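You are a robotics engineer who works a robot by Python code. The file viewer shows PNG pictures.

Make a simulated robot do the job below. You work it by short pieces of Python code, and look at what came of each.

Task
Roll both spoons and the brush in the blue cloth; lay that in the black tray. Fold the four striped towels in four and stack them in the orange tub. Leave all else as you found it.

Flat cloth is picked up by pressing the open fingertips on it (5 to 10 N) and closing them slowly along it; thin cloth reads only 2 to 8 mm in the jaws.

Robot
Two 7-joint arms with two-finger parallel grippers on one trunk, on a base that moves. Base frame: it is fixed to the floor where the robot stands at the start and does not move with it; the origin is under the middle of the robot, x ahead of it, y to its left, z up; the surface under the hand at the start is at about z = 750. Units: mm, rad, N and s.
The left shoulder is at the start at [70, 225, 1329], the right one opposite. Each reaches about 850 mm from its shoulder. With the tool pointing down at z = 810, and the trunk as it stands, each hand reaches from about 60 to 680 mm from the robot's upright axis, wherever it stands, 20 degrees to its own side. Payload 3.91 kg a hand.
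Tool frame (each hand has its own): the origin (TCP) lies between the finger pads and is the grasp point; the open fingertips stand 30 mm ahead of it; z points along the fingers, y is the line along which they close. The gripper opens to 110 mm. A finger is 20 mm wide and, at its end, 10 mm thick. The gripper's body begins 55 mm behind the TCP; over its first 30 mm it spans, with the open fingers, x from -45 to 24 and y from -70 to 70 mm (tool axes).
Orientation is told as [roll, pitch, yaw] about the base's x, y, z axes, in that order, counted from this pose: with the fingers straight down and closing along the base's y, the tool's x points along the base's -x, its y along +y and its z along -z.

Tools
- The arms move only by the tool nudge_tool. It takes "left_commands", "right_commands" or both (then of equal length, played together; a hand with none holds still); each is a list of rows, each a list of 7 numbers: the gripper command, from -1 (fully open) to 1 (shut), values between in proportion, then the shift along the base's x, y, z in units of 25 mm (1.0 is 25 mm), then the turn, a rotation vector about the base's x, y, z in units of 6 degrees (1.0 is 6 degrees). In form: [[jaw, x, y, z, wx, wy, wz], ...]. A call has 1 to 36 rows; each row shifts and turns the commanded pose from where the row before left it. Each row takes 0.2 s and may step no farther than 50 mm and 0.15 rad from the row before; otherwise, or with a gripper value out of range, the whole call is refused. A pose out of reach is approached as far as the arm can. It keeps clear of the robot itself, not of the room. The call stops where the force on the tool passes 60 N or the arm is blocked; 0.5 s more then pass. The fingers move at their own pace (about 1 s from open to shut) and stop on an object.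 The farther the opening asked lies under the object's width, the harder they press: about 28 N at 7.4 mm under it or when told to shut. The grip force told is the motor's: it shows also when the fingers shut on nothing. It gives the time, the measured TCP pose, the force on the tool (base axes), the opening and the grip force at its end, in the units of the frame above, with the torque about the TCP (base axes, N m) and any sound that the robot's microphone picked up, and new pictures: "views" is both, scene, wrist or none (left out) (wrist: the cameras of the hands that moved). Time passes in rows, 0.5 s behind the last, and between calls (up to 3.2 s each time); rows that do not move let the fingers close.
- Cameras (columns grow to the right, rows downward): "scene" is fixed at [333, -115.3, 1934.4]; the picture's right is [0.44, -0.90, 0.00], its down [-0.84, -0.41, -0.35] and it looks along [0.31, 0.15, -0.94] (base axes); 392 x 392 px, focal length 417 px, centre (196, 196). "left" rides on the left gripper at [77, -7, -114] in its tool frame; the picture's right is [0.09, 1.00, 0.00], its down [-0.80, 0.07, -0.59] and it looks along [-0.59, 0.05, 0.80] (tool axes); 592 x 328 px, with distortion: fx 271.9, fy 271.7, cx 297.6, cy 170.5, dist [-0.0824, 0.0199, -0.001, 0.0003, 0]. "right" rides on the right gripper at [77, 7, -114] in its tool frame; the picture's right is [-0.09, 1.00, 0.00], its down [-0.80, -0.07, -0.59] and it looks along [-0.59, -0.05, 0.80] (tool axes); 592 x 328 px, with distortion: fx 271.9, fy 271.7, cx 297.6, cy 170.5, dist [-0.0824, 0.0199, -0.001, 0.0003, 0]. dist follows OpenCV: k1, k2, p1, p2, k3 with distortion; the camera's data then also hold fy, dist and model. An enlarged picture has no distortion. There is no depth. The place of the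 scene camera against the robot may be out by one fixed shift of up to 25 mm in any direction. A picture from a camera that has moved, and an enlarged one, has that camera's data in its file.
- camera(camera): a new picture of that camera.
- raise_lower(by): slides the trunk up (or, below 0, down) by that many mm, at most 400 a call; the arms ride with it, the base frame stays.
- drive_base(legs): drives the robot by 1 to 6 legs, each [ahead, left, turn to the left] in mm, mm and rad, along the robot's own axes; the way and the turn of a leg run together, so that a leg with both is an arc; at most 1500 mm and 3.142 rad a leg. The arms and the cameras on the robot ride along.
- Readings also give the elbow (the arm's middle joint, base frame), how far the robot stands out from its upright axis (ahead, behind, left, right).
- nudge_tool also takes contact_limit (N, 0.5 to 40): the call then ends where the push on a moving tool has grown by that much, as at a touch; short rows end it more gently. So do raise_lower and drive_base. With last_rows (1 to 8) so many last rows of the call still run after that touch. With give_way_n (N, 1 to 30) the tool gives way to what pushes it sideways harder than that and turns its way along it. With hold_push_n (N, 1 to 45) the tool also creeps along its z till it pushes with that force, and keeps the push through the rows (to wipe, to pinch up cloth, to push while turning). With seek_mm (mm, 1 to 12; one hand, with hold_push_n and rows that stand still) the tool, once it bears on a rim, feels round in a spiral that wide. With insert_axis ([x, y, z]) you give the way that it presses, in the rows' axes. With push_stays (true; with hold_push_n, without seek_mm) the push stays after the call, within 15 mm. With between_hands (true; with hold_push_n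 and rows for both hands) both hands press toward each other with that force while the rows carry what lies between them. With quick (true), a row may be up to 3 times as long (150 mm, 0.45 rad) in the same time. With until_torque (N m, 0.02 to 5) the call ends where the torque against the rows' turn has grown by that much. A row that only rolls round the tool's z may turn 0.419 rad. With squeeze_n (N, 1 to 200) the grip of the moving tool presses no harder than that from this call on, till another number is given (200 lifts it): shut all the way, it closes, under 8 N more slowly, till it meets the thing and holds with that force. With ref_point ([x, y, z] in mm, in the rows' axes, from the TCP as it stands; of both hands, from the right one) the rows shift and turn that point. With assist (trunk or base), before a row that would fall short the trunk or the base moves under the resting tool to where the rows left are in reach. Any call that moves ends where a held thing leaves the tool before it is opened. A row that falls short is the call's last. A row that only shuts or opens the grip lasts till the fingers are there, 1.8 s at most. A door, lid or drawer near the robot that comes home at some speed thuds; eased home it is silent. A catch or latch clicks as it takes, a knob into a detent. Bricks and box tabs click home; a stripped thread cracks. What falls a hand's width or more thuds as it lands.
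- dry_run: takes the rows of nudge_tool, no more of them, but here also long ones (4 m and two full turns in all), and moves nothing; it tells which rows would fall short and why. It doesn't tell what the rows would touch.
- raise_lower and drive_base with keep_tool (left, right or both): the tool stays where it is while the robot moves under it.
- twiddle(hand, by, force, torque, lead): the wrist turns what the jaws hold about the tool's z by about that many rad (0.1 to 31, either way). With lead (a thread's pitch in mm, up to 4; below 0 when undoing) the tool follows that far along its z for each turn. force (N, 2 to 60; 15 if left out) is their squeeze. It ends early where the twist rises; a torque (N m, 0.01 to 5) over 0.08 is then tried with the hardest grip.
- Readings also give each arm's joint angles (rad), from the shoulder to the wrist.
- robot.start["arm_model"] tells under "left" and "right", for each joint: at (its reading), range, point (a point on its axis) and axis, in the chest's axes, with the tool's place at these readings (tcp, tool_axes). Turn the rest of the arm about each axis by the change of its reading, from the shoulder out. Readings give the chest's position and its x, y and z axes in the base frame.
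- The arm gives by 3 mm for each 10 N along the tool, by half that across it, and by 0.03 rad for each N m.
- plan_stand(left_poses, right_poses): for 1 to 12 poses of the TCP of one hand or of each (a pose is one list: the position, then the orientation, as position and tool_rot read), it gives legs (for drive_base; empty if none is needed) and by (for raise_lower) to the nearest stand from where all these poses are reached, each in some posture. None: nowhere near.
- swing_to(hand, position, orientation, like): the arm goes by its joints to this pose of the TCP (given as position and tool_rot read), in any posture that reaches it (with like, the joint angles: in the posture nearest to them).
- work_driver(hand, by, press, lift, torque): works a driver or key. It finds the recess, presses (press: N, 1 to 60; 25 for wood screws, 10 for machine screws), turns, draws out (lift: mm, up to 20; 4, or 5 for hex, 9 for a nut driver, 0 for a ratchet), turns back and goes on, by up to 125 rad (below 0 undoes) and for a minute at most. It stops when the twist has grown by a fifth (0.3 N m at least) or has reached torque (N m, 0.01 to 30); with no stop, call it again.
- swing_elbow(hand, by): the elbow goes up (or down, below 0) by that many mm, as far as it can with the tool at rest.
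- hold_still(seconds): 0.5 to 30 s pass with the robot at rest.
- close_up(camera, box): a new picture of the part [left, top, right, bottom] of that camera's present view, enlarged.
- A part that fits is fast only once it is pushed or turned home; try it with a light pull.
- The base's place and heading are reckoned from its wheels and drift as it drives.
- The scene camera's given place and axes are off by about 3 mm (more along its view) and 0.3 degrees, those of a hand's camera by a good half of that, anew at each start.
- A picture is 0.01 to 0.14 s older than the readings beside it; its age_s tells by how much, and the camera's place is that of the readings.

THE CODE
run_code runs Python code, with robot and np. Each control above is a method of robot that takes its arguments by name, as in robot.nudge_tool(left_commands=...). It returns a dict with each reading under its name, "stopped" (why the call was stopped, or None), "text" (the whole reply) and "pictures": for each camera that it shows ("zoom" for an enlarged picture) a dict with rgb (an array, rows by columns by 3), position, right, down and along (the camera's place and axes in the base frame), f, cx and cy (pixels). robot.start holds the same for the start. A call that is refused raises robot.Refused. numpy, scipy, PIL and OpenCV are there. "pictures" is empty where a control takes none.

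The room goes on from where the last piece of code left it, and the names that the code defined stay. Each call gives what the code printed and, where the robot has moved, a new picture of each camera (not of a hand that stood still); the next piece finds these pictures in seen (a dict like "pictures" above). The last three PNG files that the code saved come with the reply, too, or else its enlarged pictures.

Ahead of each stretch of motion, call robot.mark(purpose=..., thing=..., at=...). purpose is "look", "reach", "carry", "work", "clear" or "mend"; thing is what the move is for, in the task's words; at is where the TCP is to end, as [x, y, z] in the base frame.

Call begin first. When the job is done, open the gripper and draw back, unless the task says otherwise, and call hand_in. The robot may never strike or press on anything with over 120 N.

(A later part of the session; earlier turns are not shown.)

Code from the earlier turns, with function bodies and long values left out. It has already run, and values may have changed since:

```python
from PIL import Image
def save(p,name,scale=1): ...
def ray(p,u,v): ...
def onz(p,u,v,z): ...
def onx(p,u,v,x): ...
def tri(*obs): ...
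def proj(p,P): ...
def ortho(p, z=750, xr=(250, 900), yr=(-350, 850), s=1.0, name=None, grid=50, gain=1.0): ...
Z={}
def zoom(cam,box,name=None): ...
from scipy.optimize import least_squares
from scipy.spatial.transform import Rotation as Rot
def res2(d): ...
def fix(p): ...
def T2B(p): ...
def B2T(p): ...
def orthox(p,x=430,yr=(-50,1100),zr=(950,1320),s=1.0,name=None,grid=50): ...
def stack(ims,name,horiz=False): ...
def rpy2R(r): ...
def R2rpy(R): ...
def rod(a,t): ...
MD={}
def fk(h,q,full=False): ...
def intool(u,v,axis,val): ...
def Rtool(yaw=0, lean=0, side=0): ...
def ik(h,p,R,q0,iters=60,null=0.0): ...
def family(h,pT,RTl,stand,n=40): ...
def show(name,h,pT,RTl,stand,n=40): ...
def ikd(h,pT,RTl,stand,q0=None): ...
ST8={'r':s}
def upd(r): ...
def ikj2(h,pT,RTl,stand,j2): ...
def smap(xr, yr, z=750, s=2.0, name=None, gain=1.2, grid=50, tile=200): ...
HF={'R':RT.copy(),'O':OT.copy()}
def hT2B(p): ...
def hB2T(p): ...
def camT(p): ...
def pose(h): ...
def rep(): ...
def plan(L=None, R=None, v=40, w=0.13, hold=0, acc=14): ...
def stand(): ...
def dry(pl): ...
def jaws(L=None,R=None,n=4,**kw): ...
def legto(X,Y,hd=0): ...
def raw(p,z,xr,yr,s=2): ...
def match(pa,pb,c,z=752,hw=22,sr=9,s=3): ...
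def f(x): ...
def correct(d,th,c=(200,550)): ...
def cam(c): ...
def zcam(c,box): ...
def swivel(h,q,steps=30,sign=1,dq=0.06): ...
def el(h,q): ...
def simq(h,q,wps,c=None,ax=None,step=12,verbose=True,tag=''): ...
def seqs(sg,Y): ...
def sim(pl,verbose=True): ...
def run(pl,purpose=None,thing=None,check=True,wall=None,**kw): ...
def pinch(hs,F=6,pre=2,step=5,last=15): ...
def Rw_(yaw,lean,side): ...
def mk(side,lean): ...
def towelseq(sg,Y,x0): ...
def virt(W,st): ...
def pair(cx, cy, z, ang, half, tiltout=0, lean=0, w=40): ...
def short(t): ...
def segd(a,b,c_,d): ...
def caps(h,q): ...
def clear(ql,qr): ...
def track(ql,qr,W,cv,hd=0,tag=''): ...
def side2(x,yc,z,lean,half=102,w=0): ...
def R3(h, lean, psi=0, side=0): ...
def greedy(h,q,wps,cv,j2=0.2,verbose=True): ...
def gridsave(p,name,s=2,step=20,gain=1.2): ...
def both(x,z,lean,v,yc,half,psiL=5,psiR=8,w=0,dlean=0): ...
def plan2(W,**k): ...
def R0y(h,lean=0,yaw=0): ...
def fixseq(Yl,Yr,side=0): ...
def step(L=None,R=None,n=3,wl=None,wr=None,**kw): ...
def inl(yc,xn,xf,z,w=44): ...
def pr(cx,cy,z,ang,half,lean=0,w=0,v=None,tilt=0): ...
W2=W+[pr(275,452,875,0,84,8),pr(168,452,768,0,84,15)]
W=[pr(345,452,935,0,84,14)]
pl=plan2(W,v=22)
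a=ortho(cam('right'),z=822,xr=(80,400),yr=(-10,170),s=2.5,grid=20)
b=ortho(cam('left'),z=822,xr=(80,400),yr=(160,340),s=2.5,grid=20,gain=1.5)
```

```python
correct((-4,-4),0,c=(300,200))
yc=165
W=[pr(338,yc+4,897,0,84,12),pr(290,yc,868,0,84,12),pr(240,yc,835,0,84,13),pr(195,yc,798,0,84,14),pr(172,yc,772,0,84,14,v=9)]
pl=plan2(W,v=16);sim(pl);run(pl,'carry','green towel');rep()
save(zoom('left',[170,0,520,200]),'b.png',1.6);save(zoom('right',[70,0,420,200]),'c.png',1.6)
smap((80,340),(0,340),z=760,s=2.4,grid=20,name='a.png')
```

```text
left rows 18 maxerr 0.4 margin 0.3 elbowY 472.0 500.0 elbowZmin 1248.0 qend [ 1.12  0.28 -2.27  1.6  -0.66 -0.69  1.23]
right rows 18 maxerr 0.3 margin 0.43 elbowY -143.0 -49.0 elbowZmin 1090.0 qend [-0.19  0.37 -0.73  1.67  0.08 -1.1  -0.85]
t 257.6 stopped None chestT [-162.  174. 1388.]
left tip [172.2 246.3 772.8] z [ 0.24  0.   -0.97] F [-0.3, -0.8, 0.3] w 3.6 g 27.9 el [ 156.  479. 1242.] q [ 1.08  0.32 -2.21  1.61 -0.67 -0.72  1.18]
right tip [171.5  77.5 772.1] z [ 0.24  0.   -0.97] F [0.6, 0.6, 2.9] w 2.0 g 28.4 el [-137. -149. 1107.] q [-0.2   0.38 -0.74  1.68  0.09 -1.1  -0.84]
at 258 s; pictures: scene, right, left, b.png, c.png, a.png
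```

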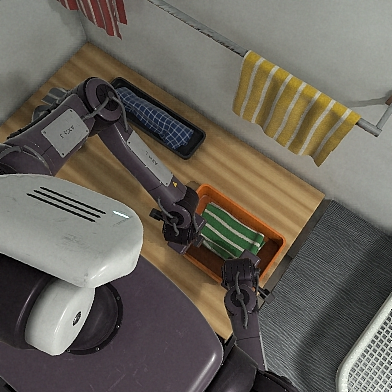

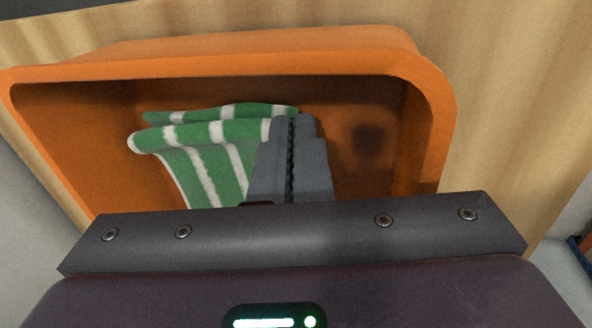

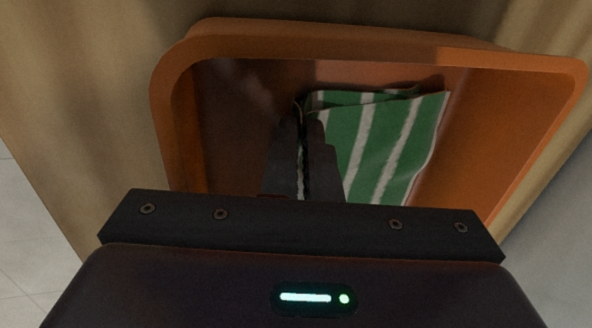

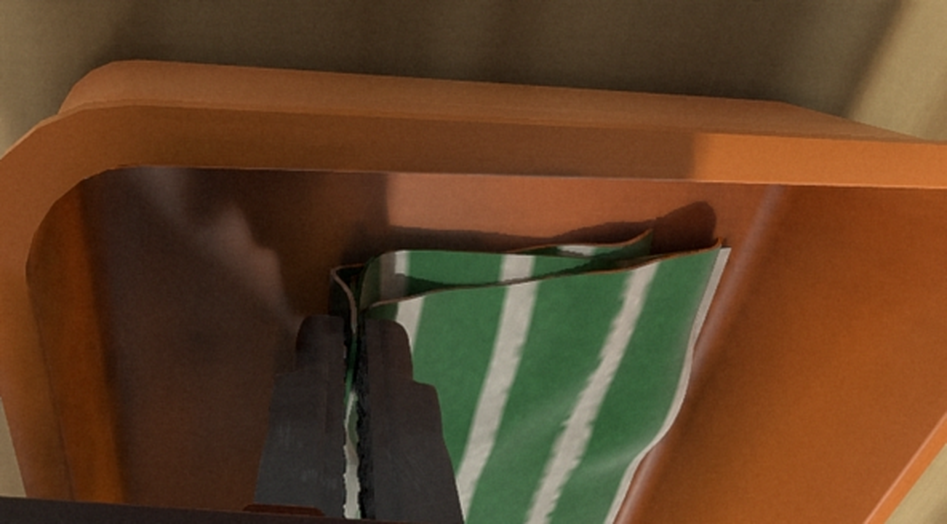

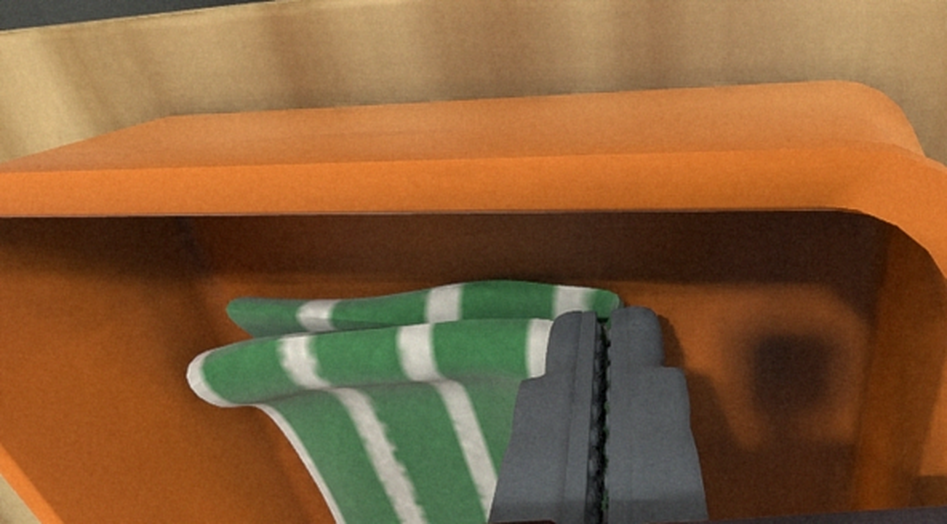

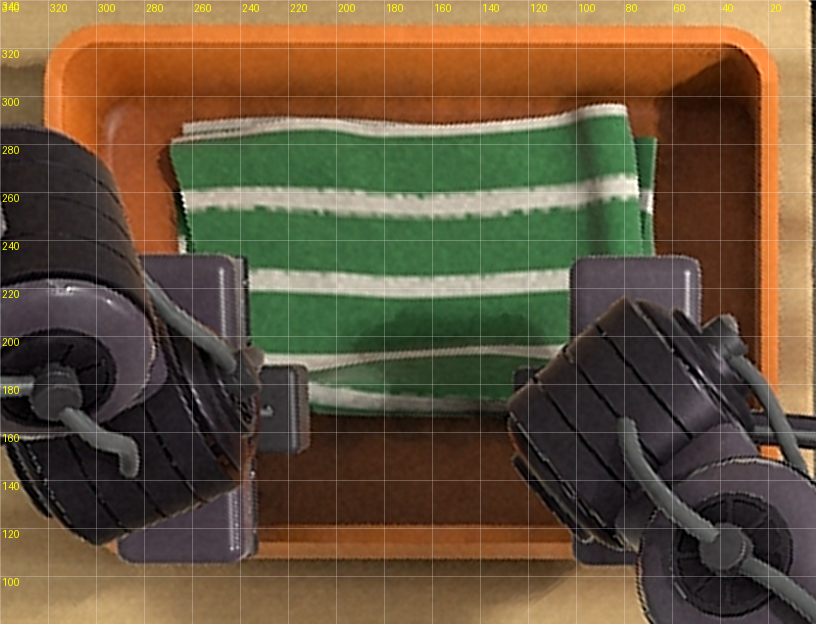

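```python
run(plan2([pr(163,164,767,0,84,14)],v=6),'carry','green towel')
robot.mark(purpose='clear',thing='green towel',at=hT2B([165,80,900]).round().tolist())
r=jaws(L=[16,24,26,26],R=[16,24,26,26]);print(r['left_gripper_width'],r['right_gripper_width'])
pl=plan2([pr(160,164,800,0,84,12,w=26,v=9),pr(175,166,860,0,88,22,w=40,v=20)]);run(pl);rep()
save(zoom('left',[170,0,520,200]),'b.png',1.6);save(zoom('right',[70,0,420,200]),'c.png',1.6)
smap((80,340),(0,340),z=760,s=2.4,grid=20,name='a.png')
```

```text
26.4 26.8
t 264.4 stopped None chestT [-162.  174. 1388.]
left tip [175.3 254.8 860.3] z [ 0.38  0.   -0.92] F [-0.2, 1.4, -0.5] w 40.8 g 0.1 el [ 157.  514. 1271.] q [ 1.18  0.45 -2.13  1.93 -0.87 -0.96  1.33]
right tip [173.1  78.3 856.7] z [ 0.37 -0.01 -0.93] F [-1.4, -0.5, 0.0] w 40.8 g 0.0 el [-111. -207. 1132.] q [-0.1   0.6  -0.98  1.98  0.33 -1.22 -0.8 ]
at 264 s; pictures: scene, right, left, b.png, c.png, a.png
```

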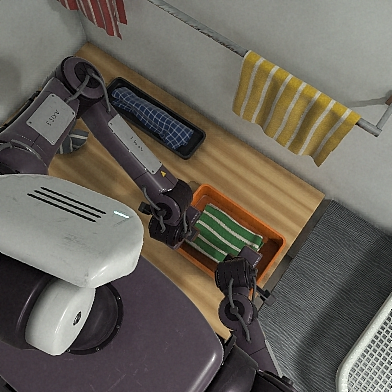

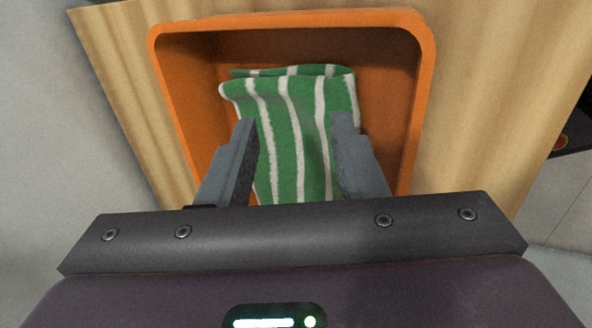

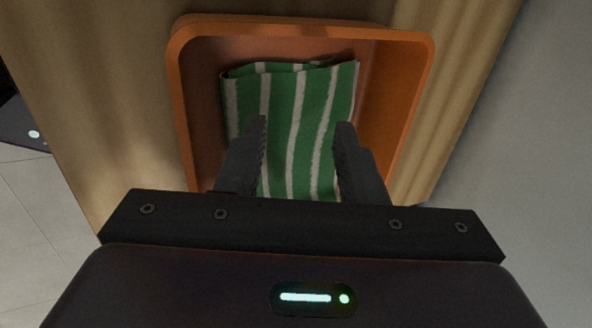

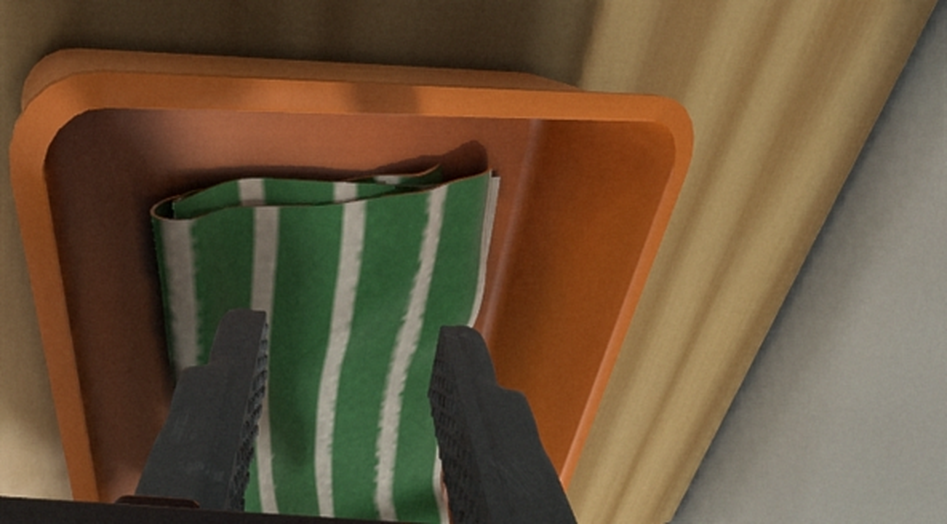

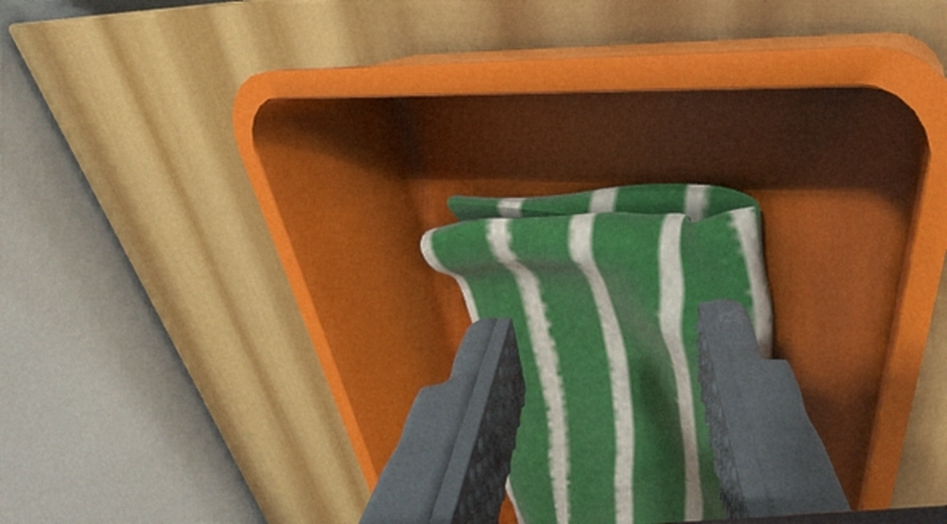

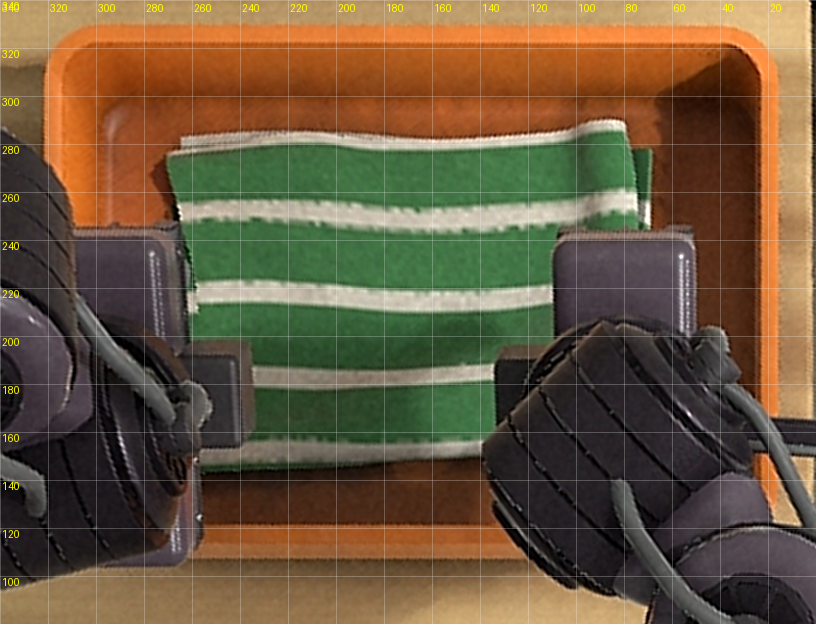

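```python
p=zcam('left',[290,40,380,90]);Image.fromarray(np.clip(p['rgb']*1.8,0,255).astype(np.uint8)).resize((1184,656)).save('a.png')
gs=zcam('scene',[225,45,365,175]);gridsave(gs,'c.png')
c,_=stand()
for h,Y in(('left',290),('right',85)):
    q=np.array(ST8['r'][h+'_joint angles'])
    q,_=greedy(h,q,[((300,Y,960),(60,70),(0,10,20,30)),((385,Y,1020),(108,114),(0,10,20,30)),((425,Y,1070),(113,117),(0,10,20,30)),((350,Y,1110),(90,100),(0,10,20,30)),((325,Y,1210),(55,70,85),(0,10,20,30))],c)
```

```text
[300 290 960] lean 60 psi 0 err 0 mg 0.0 elY 520 [ 1.54  0.24 -2.57  1.98 -0.54 -1.41  1.49]
[ 385  290 1020] lean 108 psi 0 err 20 mg 0.0 elY 451 [ 1.22  0.04 -2.57  1.31 -0.92 -2.01  1.97]
[ 425  290 1070] lean 113 psi 0 err 12 mg 0.0 elY 401 [ 1.32  0.04 -2.57  1.31 -0.94 -2.01  2.  ]
[ 350  290 1110] lean 90 psi 0 err 0 mg 0.0 elY 498 [ 1.52  0.38 -2.32  2.01 -1.03 -1.92  1.73]
[ 325  290 1210] lean 55 psi 0 err 0 mg 0.1 elY 619 [ 0.17  0.24 -0.29  2.42 -0.89 -1.62 -0.31]
[300  85 960] lean 60 psi 0 err 0 mg 0.28 elY -206 [ 0.37  0.61 -1.56  1.87  1.18 -0.85 -1.09]
[ 385   85 1020] lean 108 psi 30 err 0 mg 0.27 elY -194 [ 0.49  0.56 -1.61  1.21  1.2   0.3  -0.5 ]
[ 425   85 1070] lean 113 psi 20 err 0 mg 0.22 elY -173 [ 0.53  0.49 -1.54  1.22  1.24  0.18 -0.6 ]
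[ 350   85 1110] lean 90 psi 10 err 0 mg 0.24 elY -188 [ 0.5   0.75 -1.58  1.98  1.22 -0.4  -1.12]
[ 325   85 1210] lean 55 psi 10 err 0 mg 0.08 elY -165 [ 0.15  0.42 -0.54  2.44  0.09 -1.48 -1.1 ]
at 264 s; pictures: a.png, c.png
```

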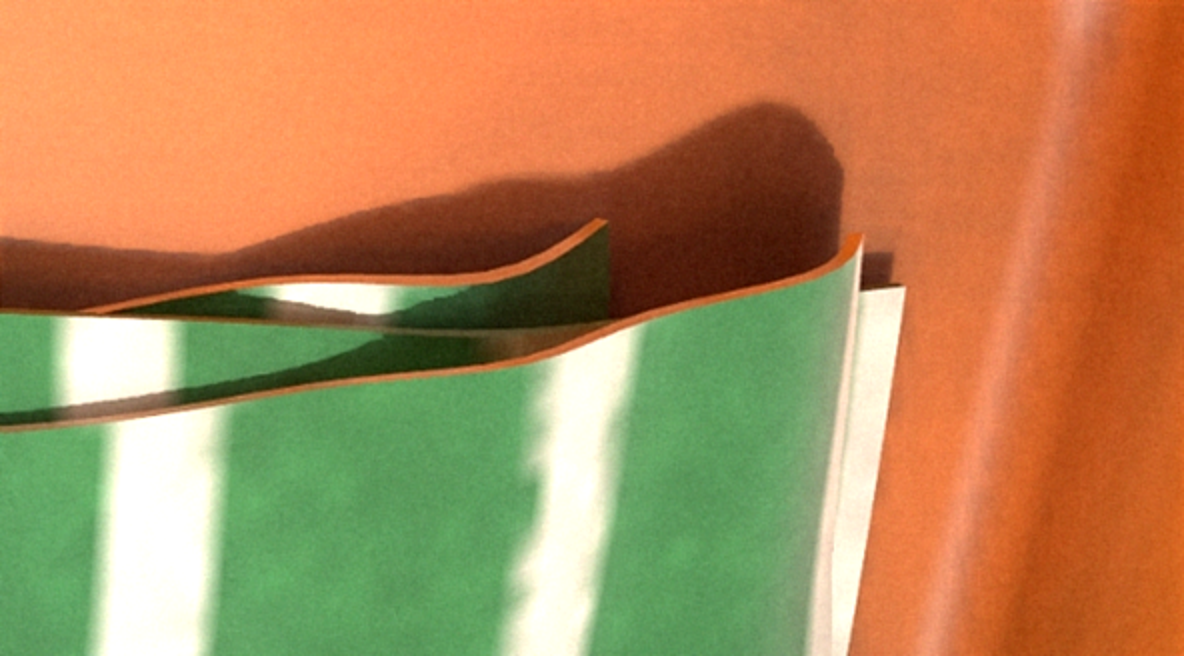

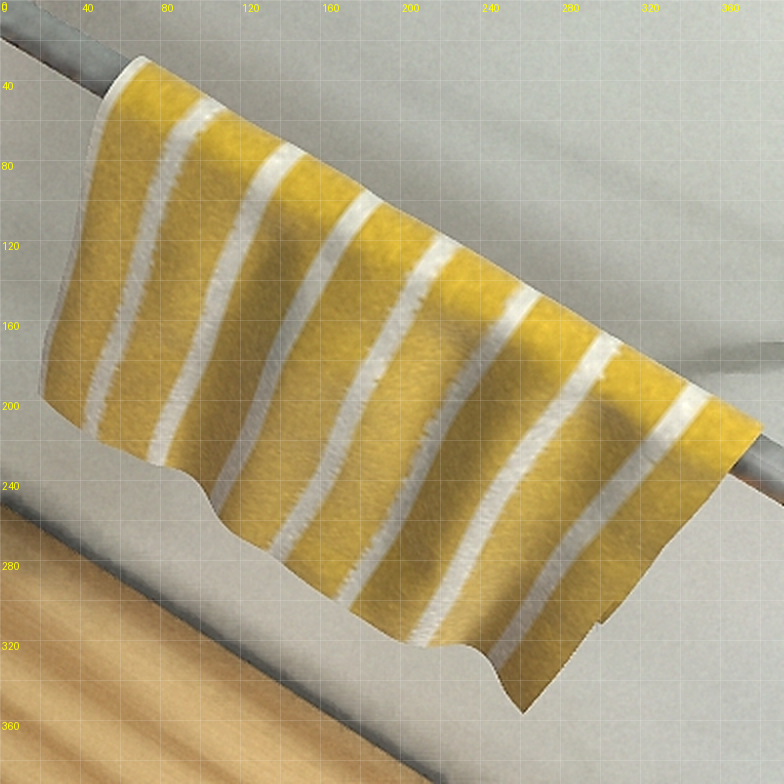

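```python
q=np.array(ST8['r']['left_joint angles'])
for qq in swivel('left',q,steps=120,sign=-1)[::8]:print(qq.round(2),el('left',qq).round())
c,ax=stand()
for ln,p in[(10,(230,270,900)),(30,(250,280,920)),(0,(230,270,900))]:
    q2,_=simq('left',q,[(p,R3('left',ln,0))],c,ax)
    S_=swivel('left',q2,steps=120,sign=-1);print('   ->',len(S_),S_[-1].round(2) if S_ else None,min(el('left',x)[2] for x in S_) if S_ else None)
```

```text
[ 1.15  0.47 -2.09  1.93 -0.87 -0.98  1.29] [ 151.  520. 1266.]
[ 0.91  0.61 -1.84  1.93 -0.84 -1.08  1.01] [ 105.  554. 1227.]
[ 0.68  0.68 -1.6   1.94 -0.73 -1.16  0.71] [  58.  572. 1197.]
[ 0.47  0.72 -1.41  1.96 -0.53 -1.22  0.38] [  15.  581. 1176.]
[ 0.28  0.72 -1.27  1.97 -0.28 -1.25  0.05] [ -23.  582. 1161.]
[ 0.13  0.69 -1.17  1.98 -0.   -1.25 -0.3 ] [ -55.  575. 1148.]
[ 0.    0.63 -1.09  1.97  0.28 -1.25 -0.65] [ -85.  560. 1135.]
[-0.12  0.53 -1.    1.96  0.54 -1.21 -1.  ] [-117.  535. 1121.]
[-0.25  0.38 -0.88  1.94  0.75 -1.15 -1.36] [-154.  496. 1109.]
[-0.39  0.17 -0.72  1.93  0.86 -1.05 -1.71] [-195.  438. 1107.]
[-0.52 -0.09 -0.54  1.93  0.86 -0.92 -2.02] [-229.  363. 1121.]
[-0.62 -0.38 -0.37  1.94  0.78 -0.79 -2.3 ] [-242.  281. 1153.]
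 left [230 270 900] err 0 mg 0.41 elY 519 533 el [ 163.  533. 1313.] [ 1.31  0.52 -1.97  1.83 -1.05 -0.51  1.25]
   -> 22 [ 0.61  0.55 -1.09  1.76 -1.45 -0.93  0.91] 1176.5220927894102
 left [250 280 920] err 0 mg 0.44 elY 518 546 el [ 158.  546. 1322.] [ 1.35  0.57 -2.11  1.99 -0.84 -0.93  1.24]
   -> 90 [-0.46 -0.37 -0.33  2.    0.82 -0.88 -2.37] 1097.3766503421903
 left [230 270 900] err 0 mg 0.33 elY 519 527 el [ 168.  523. 1313.] [ 1.32  0.49 -1.92  1.71 -1.13 -0.28  1.2 ]
   -> 15 [ 0.87  0.52 -1.32  1.63 -1.46 -0.6   1.  ] 1218.7256840094688
at 264 s; pictures: none, as the robot has not moved
```

```python
robot.mark(purpose='reach',thing='yellow towel',at=ST8['r']['left_position'])
r=upd(robot.swing_elbow(hand='left',by=-158));rep()
c,_=stand()
for h,Y in(('left',290),('right',85)):
    q=np.array(ST8['r'][h+'_joint angles'])
    q,_=greedy(h,q,[((320,Y,968),(70,),(0,10,20,30)),((385,Y,1020),(108,114),(0,10,20,30)),((425,Y,1070),(113,117),(0,10,20,30)),((365,Y,1110),(90,100),(0,10,20,30)),((335,Y,1210),(70,80,85),(0,10,20,30))],c)
```

```text
t 266.7 stopped None chestT [-163.  174. 1388.]
left tip [175.  254.3 860.4] z [ 0.38  0.   -0.93] F [-0.1, 1.3, -0.7] w 40.8 g 0.2 el [ -77.  565. 1138.] q [ 0.04  0.64 -1.1   1.97  0.18 -1.25 -0.53]
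right tip [172.6  78.5 857. ] z [ 0.37 -0.01 -0.93] F [-1.1, -0.4, 0.1] w 40.8 g 0.0 el [-112. -206. 1132.] q [-0.1   0.6  -0.98  1.98  0.32 -1.22 -0.8 ]
[320 290 968] lean 70 psi 10 err 0 mg 0.44 elY 600 [ 0.49  0.8  -1.69  1.85  1.03 -0.57 -0.85]
[ 385  290 1020] lean 108 psi 30 err 0 mg 0.22 elY 601 [ 0.52  0.61 -1.66  1.19  1.24  0.29 -0.43]
[ 425  290 1070] lean 113 psi 20 err 0 mg 0.19 elY 551 [ 0.56  0.54 -1.59  1.22  1.28  0.16 -0.54]
[ 365  290 1110] lean 90 psi 10 err 0 mg 0.21 elY 607 [ 0.57  0.83 -1.62  1.97  1.19 -0.41 -1.  ]
[ 335  290 1210] lean 70 psi 0 err 0 mg 0.01 elY 611 [ 0.24  0.37 -0.98  2.37  1.45 -0.95 -2.11]
[320  85 968] lean 70 psi 10 err 0 mg 0.52 elY -213 [ 0.24  0.7  -1.38  1.84  0.94 -0.5  -1.02]
[ 385   85 1020] lean 108 psi 20 err 0 mg 0.33 elY -174 [ 0.32  0.49 -1.36  1.26  1.14  0.3  -0.71]
[ 425   85 1070] lean 113 psi 10 err 0 mg 0.26 elY -143 [ 0.37  0.38 -1.29  1.23  1.2   0.22 -0.81]
[ 365   85 1110] lean 90 psi 0 err 0 mg 0.22 elY -155 [ 0.28  0.54 -1.3   1.9   1.24 -0.37 -1.34]
[ 335   85 1210] lean 85 psi 10 err 0 mg 0.17 elY -204 [ 0.35  0.78 -1.24  2.34  1.09 -0.65 -1.41]
at 267 s; pictures: scene
```

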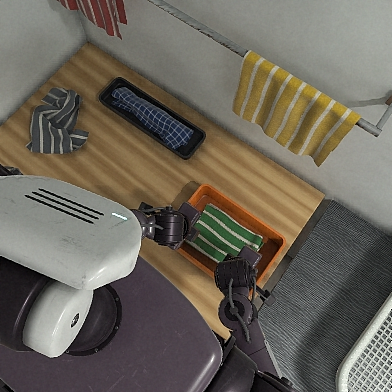

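```python
c,_=stand()
for ps1,l1 in[(-15,40),(-30,35),(-45,30),(-30,22),(-45,22)]:
    q=np.array(ST8['r']['left_joint angles']);print(ps1,l1)
    R1=Rtool(-90-ps1,l1)
    q,_=simq('left',q,[((260,280,920),R1),((320,290,968),R3('left',72,5)),((425,290,1070),R3('left',117,10)),((335,290,1208),R3('left',82,3))],c,None)
```

```text
-15 40
 left [260 280 920] err 0 mg 0.51 elY 569 588 el [ -31.  588. 1164.] [ 0.26  0.74 -1.31  1.99  0.6  -1.12 -0.48]
 left [320 290 968] err 0 mg 0.29 elY 580 589 el [   7.  580. 1173.] [ 0.46  0.71 -1.69  1.79  1.18 -0.59 -0.92]
 left [ 425  290 1070] err 0 mg 0.01 elY 493 578 el [  50.  493. 1145.] [ 0.55  0.38 -1.62  1.05  1.46  0.05 -0.59]
 left [ 335  290 1208] err 0 mg 0.0 elY 512 599 el [  39.  592. 1203.] [ 0.63  0.76 -1.53  2.33  1.47 -0.8  -1.53]
-30 35
 left [260 280 920] err 0 mg 0.51 elY 566 569 el [ -73.  566. 1139.] [ 0.05  0.64 -1.    2.01  0.43 -1.16 -0.33]
 left [320 290 968] err 0 mg 0.31 elY 572 581 el [  -2.  580. 1168.] [ 0.41  0.71 -1.63  1.8   1.15 -0.57 -0.94]
 left [ 425  290 1070] err 0 mg 0.04 elY 494 578 el [  44.  494. 1141.] [ 0.52  0.39 -1.56  1.07  1.43  0.1  -0.61]
 left [ 335  290 1208] err 0 mg 0.02 elY 512 599 el [  34.  591. 1199.] [ 0.6   0.76 -1.5   2.33  1.45 -0.79 -1.53]
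-45 30
 left [260 280 920] err 0 mg 0.51 elY 529 564 el [-105.  529. 1117.] [-0.08  0.49 -0.78  2.    0.36 -1.23 -0.24]
 left [320 290 968] err 0 mg 0.29 elY 540 580 el [   6.  580. 1172.] [ 0.45  0.71 -1.68  1.79  1.18 -0.59 -0.92]
 left [ 425  290 1070] err 0 mg 0.01 elY 493 578 el [  50.  493. 1144.] [ 0.54  0.38 -1.61  1.05  1.45  0.06 -0.59]
 left [ 335  290 1208] err 0 mg 0.0 elY 512 599 el [  39.  592. 1203.] [ 0.63  0.76 -1.53  2.33  1.47 -0.8  -1.53]
-30 22
 left [260 280 920] err 0 mg 0.52 elY 489 561 el [-115.  489. 1102.] [-0.12  0.34 -0.57  1.97  0.08 -1.38 -0.47]
 left [320 290 968] err 0 mg 0.26 elY 505 588 el [  18.  579. 1178.] [ 0.52  0.71 -1.76  1.79  1.21 -0.62 -0.9 ]
 left [ 425  290 1070] err 0 mg 0.0 elY 493 577 el [  52.  493. 1146.] [ 0.56  0.38 -1.64  1.05  1.47  0.04 -0.58]
 left [ 335  290 1208] err 0 mg 0.0 elY 511 599 el [  39.  592. 1203.] [ 0.63  0.76 -1.53  2.33  1.47 -0.8  -1.53]
-45 22
 left [260 280 920] err 0 mg 0.53 elY 483 562 el [-118.  483. 1100.] [-0.13  0.32 -0.59  1.97  0.22 -1.37 -0.34]
 left [320 290 968] err 0 mg 0.21 elY 497 583 el [  35.  577. 1186.] [ 0.6   0.7  -1.87  1.78  1.25 -0.67 -0.86]
 left [ 425  290 1070] err 0 mg 0.0 elY 493 574 el [  52.  493. 1146.] [ 0.56  0.38 -1.64  1.05  1.47  0.04 -0.58]
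 left [ 335  290 1208] err 0 mg 0.0 elY 511 599 el [  39.  592. 1203.] [ 0.63  0.76 -1.53  2.33  1.47 -0.8  -1.53]
at 267 s; pictures: none, as the robot has not moved
```

```python
def ikpref(h,tip,Rr,q0,j2=None,c=None,ax=None):
    if c is None:c,ax=stand()
    if ax is None:ax=np.eye(3)
    P=ax.T@(np.array(tip)-30*Rr[:,2]-c);Rl=ax.T@Rr;lo,hi=MD[h]['rng'].T;q0=np.array(q0,float)
    def f(q):
        pp,RR=fk(h,q);return np.r_[(pp-P)/30,Rot.from_matrix(Rl@RR.T).as_rotvec()*10,(q-q0)*0.02,0 if j2 is None else (q[1]-j2)*0.3]
    o=least_squares(f,np.clip(q0,lo+.01,hi-.01),bounds=(lo,hi));return o.x,np.linalg.norm(o.fun[:6])
def jpath(h,q1):
    c,ax=stand();q0=np.array(ST8['r'][h+'_joint angles'])
    for t in np.linspace(0,1,6):
        pp,RR,P,_=fk(h,q0+(q1-q0)*t,True);print('   tip',(ax@(pp+30*RR[:,2])+c).round(),'z',(ax@RR[:,2]).round(2),'elbow',(ax@P[3]+c).round())
def swing(h,tip,Rr,q,purpose,thing):
    P=hT2B(np.array(tip)-30*Rr[:,2]);robot.mark(purpose=purpose,thing=thing,at=P.round().tolist())
    r=upd(robot.swing_to(hand=h,position=P.tolist(),orientation=R2rpy(HF['R']@Rr).tolist(),like=list(map(float,q))))
    for line in r['text'].split('\n'):
        if any(x in line for x in('sound','heard','short','thud','leant')):print(line)
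    return r
ql,e=ikpref('left',(325,292,975),R3('left',75,10),[-0.35,0.2,-0.38,1.85,0.2,-0.2,-1.46],0.2);print(ql.round(2),e);jpath('left',ql)
qr,e=ikpref('right',(325,85,975),R3('right',75,10),[-0.35,0.2,-0.38,1.85,0.2,-0.2,-1.46],0.35);print(qr.round(2),e);jpath('right',qr)
```

```text
[-0.46  0.2  -0.36  1.89  0.23 -0.09 -1.52] 1.0027213427490778e-05
   tip [171. 254. 862.] z [ 0.38 -0.   -0.92] elbow [ -79.  565. 1138.]
   tip [210. 210. 882.] z [ 0.49 -0.19 -0.85] elbow [-102.  543. 1125.]
   tip [250. 191. 910.] z [ 0.62 -0.31 -0.72] elbow [-127.  521. 1115.]
   tip [287. 200. 937.] z [ 0.75 -0.34 -0.57] elbow [-155.  499. 1110.]
   tip [314. 236. 959.] z [ 0.87 -0.29 -0.41] elbow [-183.  476. 1110.]
   tip [325. 292. 975.] z [ 0.95 -0.17 -0.26] elbow [-211.  453. 1115.]
[-0.32  0.35 -0.63  1.85  0.49 -0.14 -1.41] 4.7523559677337955e-05
   tip [169.  79. 859.] z [ 0.37 -0.01 -0.93] elbow [-115. -206. 1132.]
   tip [209. 103. 872.] z [ 0.51  0.11 -0.85] elbow [-125. -194. 1126.]
   tip [246. 115. 892.] z [ 0.65  0.19 -0.74] elbow [-136. -181. 1120.]
   tip [280. 116. 918.] z [ 0.77  0.22 -0.59] elbow [-148. -168. 1116.]
   tip [307. 105. 946.] z [ 0.88  0.21 -0.43] elbow [-160. -155. 1113.]
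   tip [325.  85. 975.] z [ 0.95  0.17 -0.26] elbow [-172. -141. 1111.]
at 267 s; pictures: none, as the robot has not moved
```

```python
pl=plan(R=[((230,82,915),R3('right',42,5),55),((325,85,975),R3('right',75,12),70)],v=40,w=0.145)
sim(pl);run(pl,'reach','yellow towel')
swing('left',(325,292,975),R3('left',75,10),ql,'reach','yellow towel');rep()
gl=zcam('left',[370,40,592,240]);gr=zcam('right',[20,10,242,210])
gridsave(gl,'a.png');gridsave(gr,'b.png')
```

```text
right rows 9 maxerr 0.3 margin 0.47 elbowY -240.0 -203.0 elbowZmin 1130.0 qend [ 0.33  0.71 -1.49  1.79  1.   -0.41 -0.96]
t 271.1 stopped None chestT [-163.  174. 1387.]
left tip [325.4 292.1 974.7] z [ 0.95 -0.17 -0.26] F [2.7, 1.4, -3.1] w 40.8 g 0.0 el [-210.  460. 1116.] q [-0.46  0.22 -0.38  1.9   0.24 -0.09 -1.5 ]
right tip [325.7  85.  975.1] z [ 0.95  0.2  -0.26] F [-2.7, -1.3, 0.3] w 70.0 g 0.1 el [ -31. -231. 1156.] q [ 0.26  0.71 -1.43  1.81  0.98 -0.39 -1.  ]
at 271 s; pictures: scene, right, left, a.png, b.png
```

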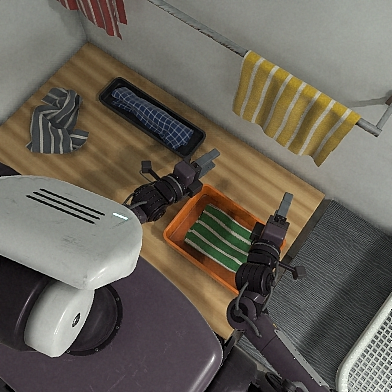

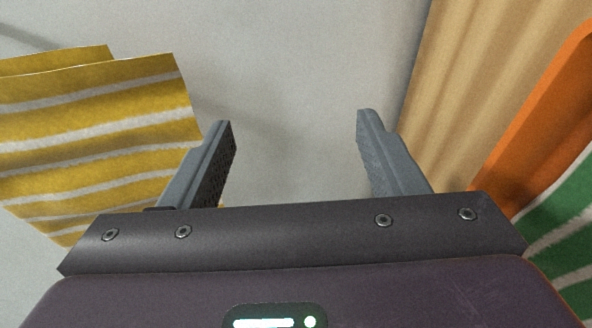

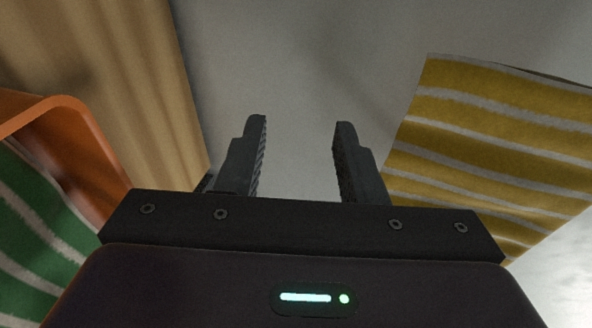

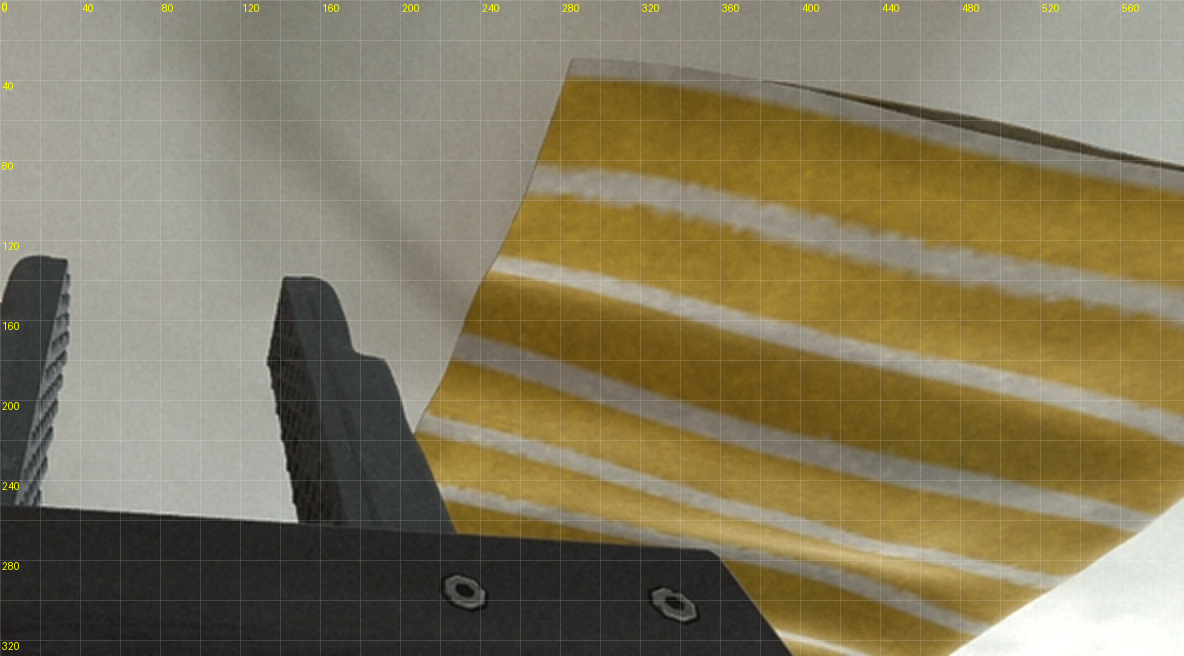

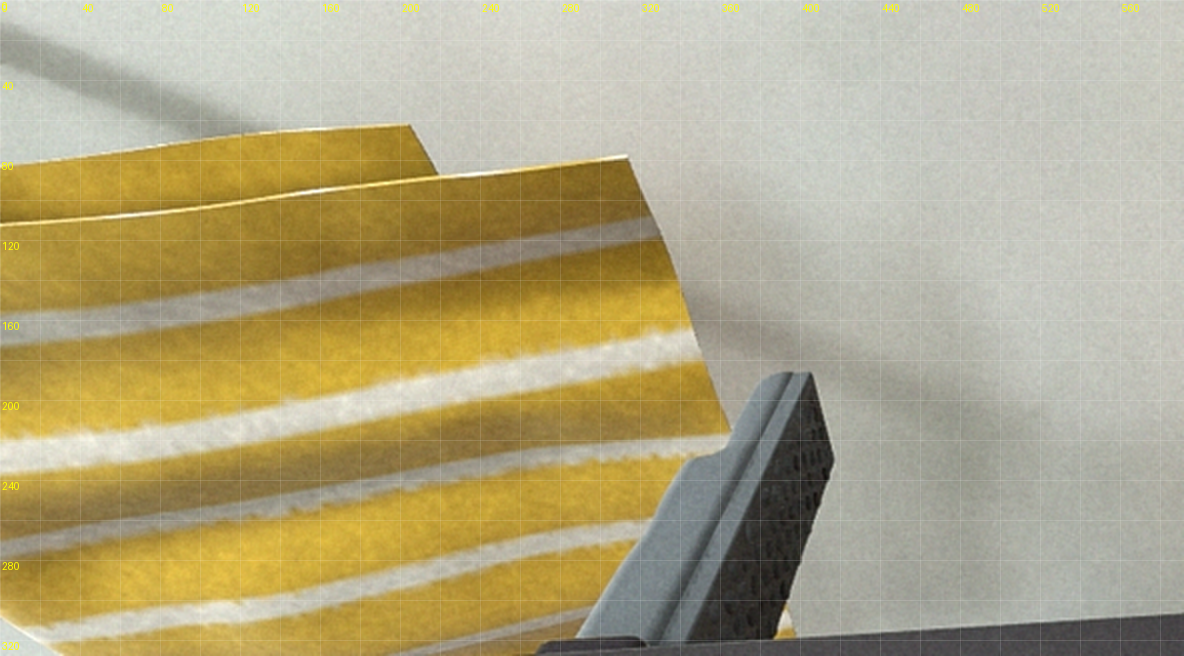

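```python
for nm,a,b in[('Lcorner',(gl,285.5,29.5),(gs,19,198)),('L1',(gl,264.5,89),(gs,44,218)),('L2',(gl,246,131),(gs,78,232)),
              ('Rcorner',(gr,313.5,78),(gs,262,357)),('R1',(gr,328.5,113),(gs,248,333)),('R2',(gr,348.5,172),(gs,208,323)),('back R',(gr,205,62.5),(gs,301,312))]:
    print(nm,tri(a,b))
```

```text
Lcorner (array([ 422.1,  313.2, 1047.2]), [1.1, 1.1])
L1 (array([ 418.3,  283.7, 1047.8]), [0.8, 0.8])
L2 (array([ 424.7,  252.4, 1048. ]), [1.1, 1.1])
Rcorner (array([ 420.1,   63.3, 1043.1]), [0.7, 0.7])
R1 (array([ 430.7,   85.1, 1044.5]), [1.7, 1.7])
R2 (array([ 419.2,  116.2, 1043.7]), [1.0, 1.0])
back R (array([ 444.8,   58.2, 1093.6]), [0.8, 0.8])
at 271 s; pictures: none, as the robot has not moved
```

```python
pl=plan(L=[((378,292,1022),R3('left',112,10),70),((420,291,1070),R3('left',117,10),70,18)],R=[((382,86,1018),R3('right',107,14),70),((429,86,1067),R3('right',113,14),70,18)],v=30)
sim(pl);run(pl,'reach','yellow towel');rep()
```

```text
left rows 11 maxerr 0.3 margin 0.49 elbowY 420.0 459.0 elbowZmin 1088.0 qend [-0.07  0.09 -0.35  1.38  0.26  0.73 -1.42]
right rows 11 maxerr 0.3 margin 0.26 elbowY -230.0 -153.0 elbowZmin 1124.0 qend [ 0.42  0.41 -1.34  1.21  1.18  0.23 -0.74]
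t 273.7 stopped None chestT [-161.  174. 1388.]
left tip [ 419.6  290.3 1070. ] z [ 0.88 -0.15  0.46] F [2.1, 2.7, -2.8] w 70.8 g 0.0 el [-100.  422. 1088.] q [-0.08  0.1  -0.37  1.4   0.28  0.74 -1.41]
right tip [ 429.9   86.  1067.1] z [0.89 0.22 0.39] F [-4.7, -1.2, -1.2] w 70.0 g 0.0 el [  20. -156. 1131.] q [ 0.41  0.42 -1.34  1.24  1.18  0.23 -0.76]
at 274 s; pictures: scene, right, left
```

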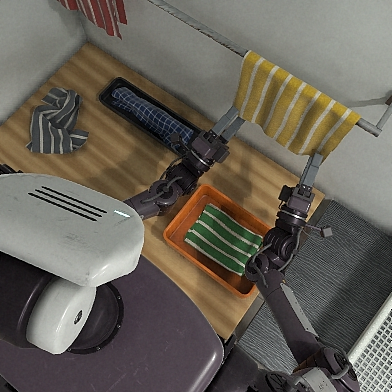

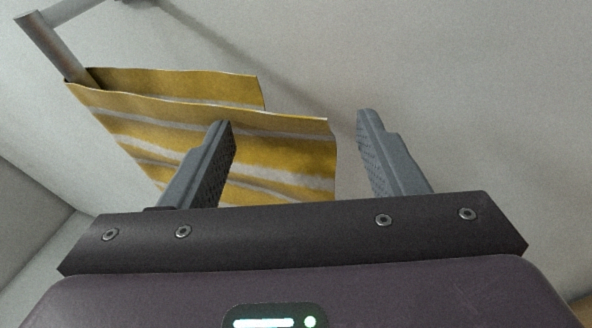

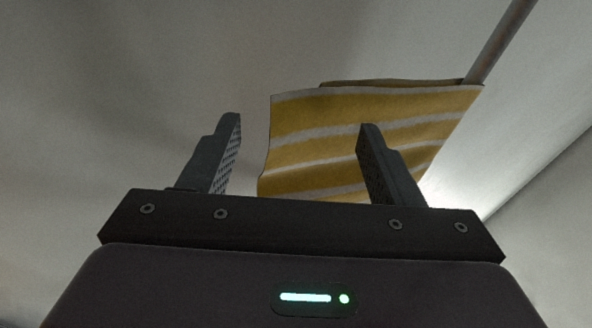

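```python
r=jaws(L=[55,40,25,0,0,0],R=[55,40,25,0,0,0],squeeze_n=200);print([r[h+k] for h in('left','right') for k in('_gripper_width','_grip_force')])
stack([Image.fromarray(zoom('left',[220,60,400,160])['rgb']),Image.fromarray(zoom('right',[200,60,380,160])['rgb'])],'b.png',True)
assert min(r['left_gripper_width'],r['right_gripper_width'])>1.4 and max(r['left_gripper_width'],r['right_gripper_width'])<4
pl=plan(L=[((375,294,1120),R3('left',96,8),0),((343,296,1216),R3('left',82,3),0)],R=[((378,82,1120),R3('right',93,12),0),((343,78,1216),R3('right',74,10),0)],v=30)
sim(pl);run(pl,'carry','yellow towel')
robot.mark(purpose='carry',thing='yellow towel',at=hT2B([105,380,1216]).round().tolist())
g=legto(-402,478)
r=upd(robot.drive_base(legs=[[g[0],0,0],[0,g[1],g[2]]]));rep()
```

```text
[1.6, 27.7, 3.2, 4.6]
left rows 9 maxerr 0.1 margin 0.11 elbowY 406.0 454.0 elbowZmin 1088.0 qend [-0.34  0.05 -0.49  2.4   0.52 -0.54 -1.92]
right rows 9 maxerr 0.1 margin 0.11 elbowY -265.0 -154.0 elbowZmin 1131.0 qend [ 0.52  0.85 -1.21  2.4   0.92 -1.02 -1.23]
t 288.9 stopped None chestT [-397.  478. 1387.]
left tip [ 108.9  596.1 1216. ] z [ 0.99 -0.06 -0.14] F [1.4, 0.1, -2.7] w 1.6 g 28.4 el [-358.  796. 1103.] q [-0.16  0.36 -0.68  2.4   0.82 -0.6  -1.78]
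right tip [ 107.6  378.3 1216.5] z [ 0.95  0.16 -0.27] F [-2.2, 1.0, -1.2] w 3.2 g 4.4 el [-221.   38. 1208.] q [ 0.54  0.85 -1.25  2.41  0.98 -1.02 -1.27]
at 289 s; pictures: scene, right, left, b.png
```

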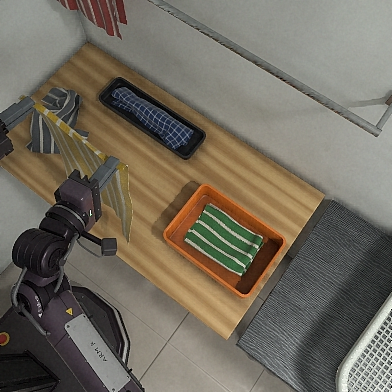

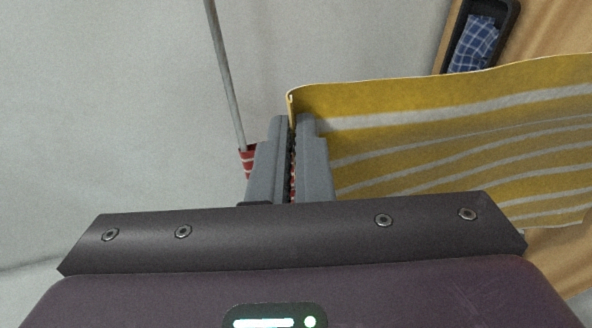

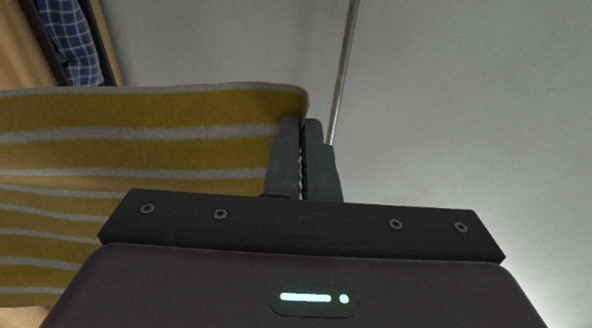

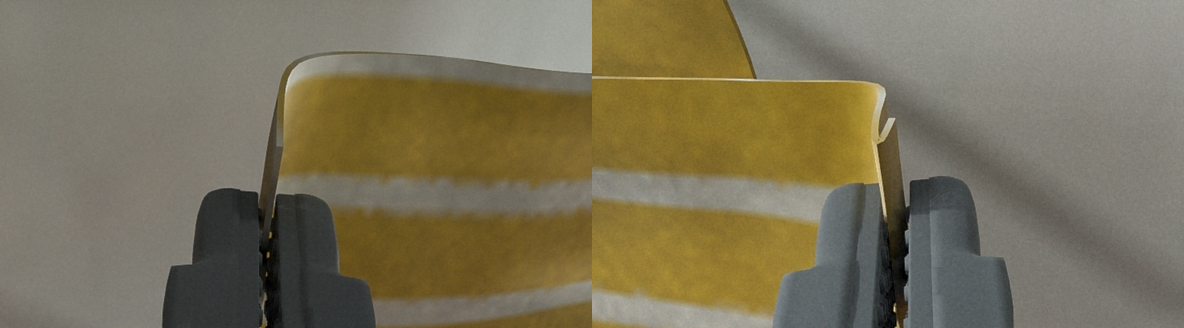

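```python
r=upd(robot.hold_still(seconds=1.5))
a=zoom('scene',[10,80,200,270]);r=upd(robot.hold_still(seconds=0.5));b=zoom('scene',[10,80,200,270])
print(np.mean(np.abs(a['rgb'].astype(int)-b['rgb']).max(2)>40))
stack([Image.fromarray(a['rgb']),Image.fromarray(b['rgb'])],'b.png',True)
yc,half=492,109
W=[both(70,1150,75,22,yc,half,3,10,dlean=-4),both(80,1122,73,12,yc,half,3,10,dlean=-3),both(132,1072,68,20,yc,half),both(280,926,55,20,yc,half)]
pl=plan2(W,v=22);sim(pl);print(dry(pl))
```

```text
0.0016985110370678885
left rows 22 maxerr 0.4 margin 0.09 elbowY 748.0 820.0 elbowZmin 1100.0 qend [ 0.28  0.19 -0.5   1.29  0.14 -0.57 -1.19]
right rows 22 maxerr 0.0 margin 0.09 elbowY 36.0 143.0 elbowZmin 1164.0 qend [ 0.62  0.43 -1.13  1.25  0.1  -0.61 -0.56]
left hand would fall short: row 3 (row 3: the arm would meet the robot's body; short by 10.0 mm and 0.017 rad; another posture of the arm reaches the last pose; with assist the robot looks for a place from which the rows are in reach)
at 295 s; pictures: scene, b.png
```

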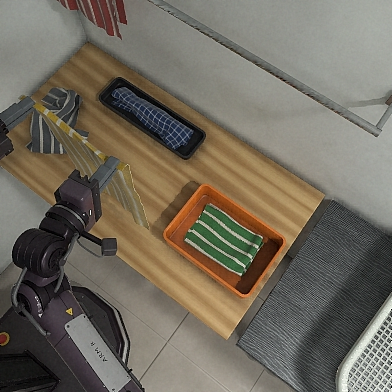

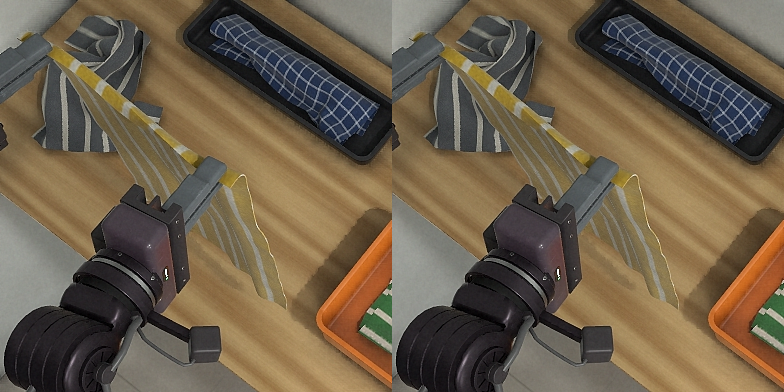

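```python
W=[both(80,1150,78,22,yc,half,3,10,dlean=-6),both(90,1122,75,12,yc,half,3,10,dlean=-4),both(142,1072,68,20,yc,half),both(288,926,55,20,yc,half)]
pl=plan2(W,v=22);run(pl,'work','yellow towel');rep()
smap((0,350),(320,660),z=752,s=2.4,grid=20,name='a.png')
a=ortho(cam('right'),z=752,xr=(0,350),yr=(320,660),s=1.7,grid=20);b=ortho(cam('left'),z=752,xr=(0,350),yr=(320,660),s=1.7,grid=20,gain=1.5);stack([b,a],'c.png',True)
```

```text
t 300.6 stopped None chestT [-394.  478. 1387.]
left tip [287.8 600.9 925.9] z [ 0.82 -0.08 -0.57] F [1.8, 0.8, -1.8] w 1.6 g 27.9 el [-211.  778. 1121.] q [ 0.36  0.3  -0.66  1.29  0.13 -0.59 -0.99]
right tip [287.7 383.8 926. ] z [ 0.81  0.11 -0.57] F [-2.4, -0.8, 0.2] w 3.2 g 4.6 el [-166.  146. 1160.] q [ 0.6   0.41 -1.1   1.25  0.11 -0.61 -0.6 ]
at 301 s; pictures: scene, right, left, a.png, c.png
```

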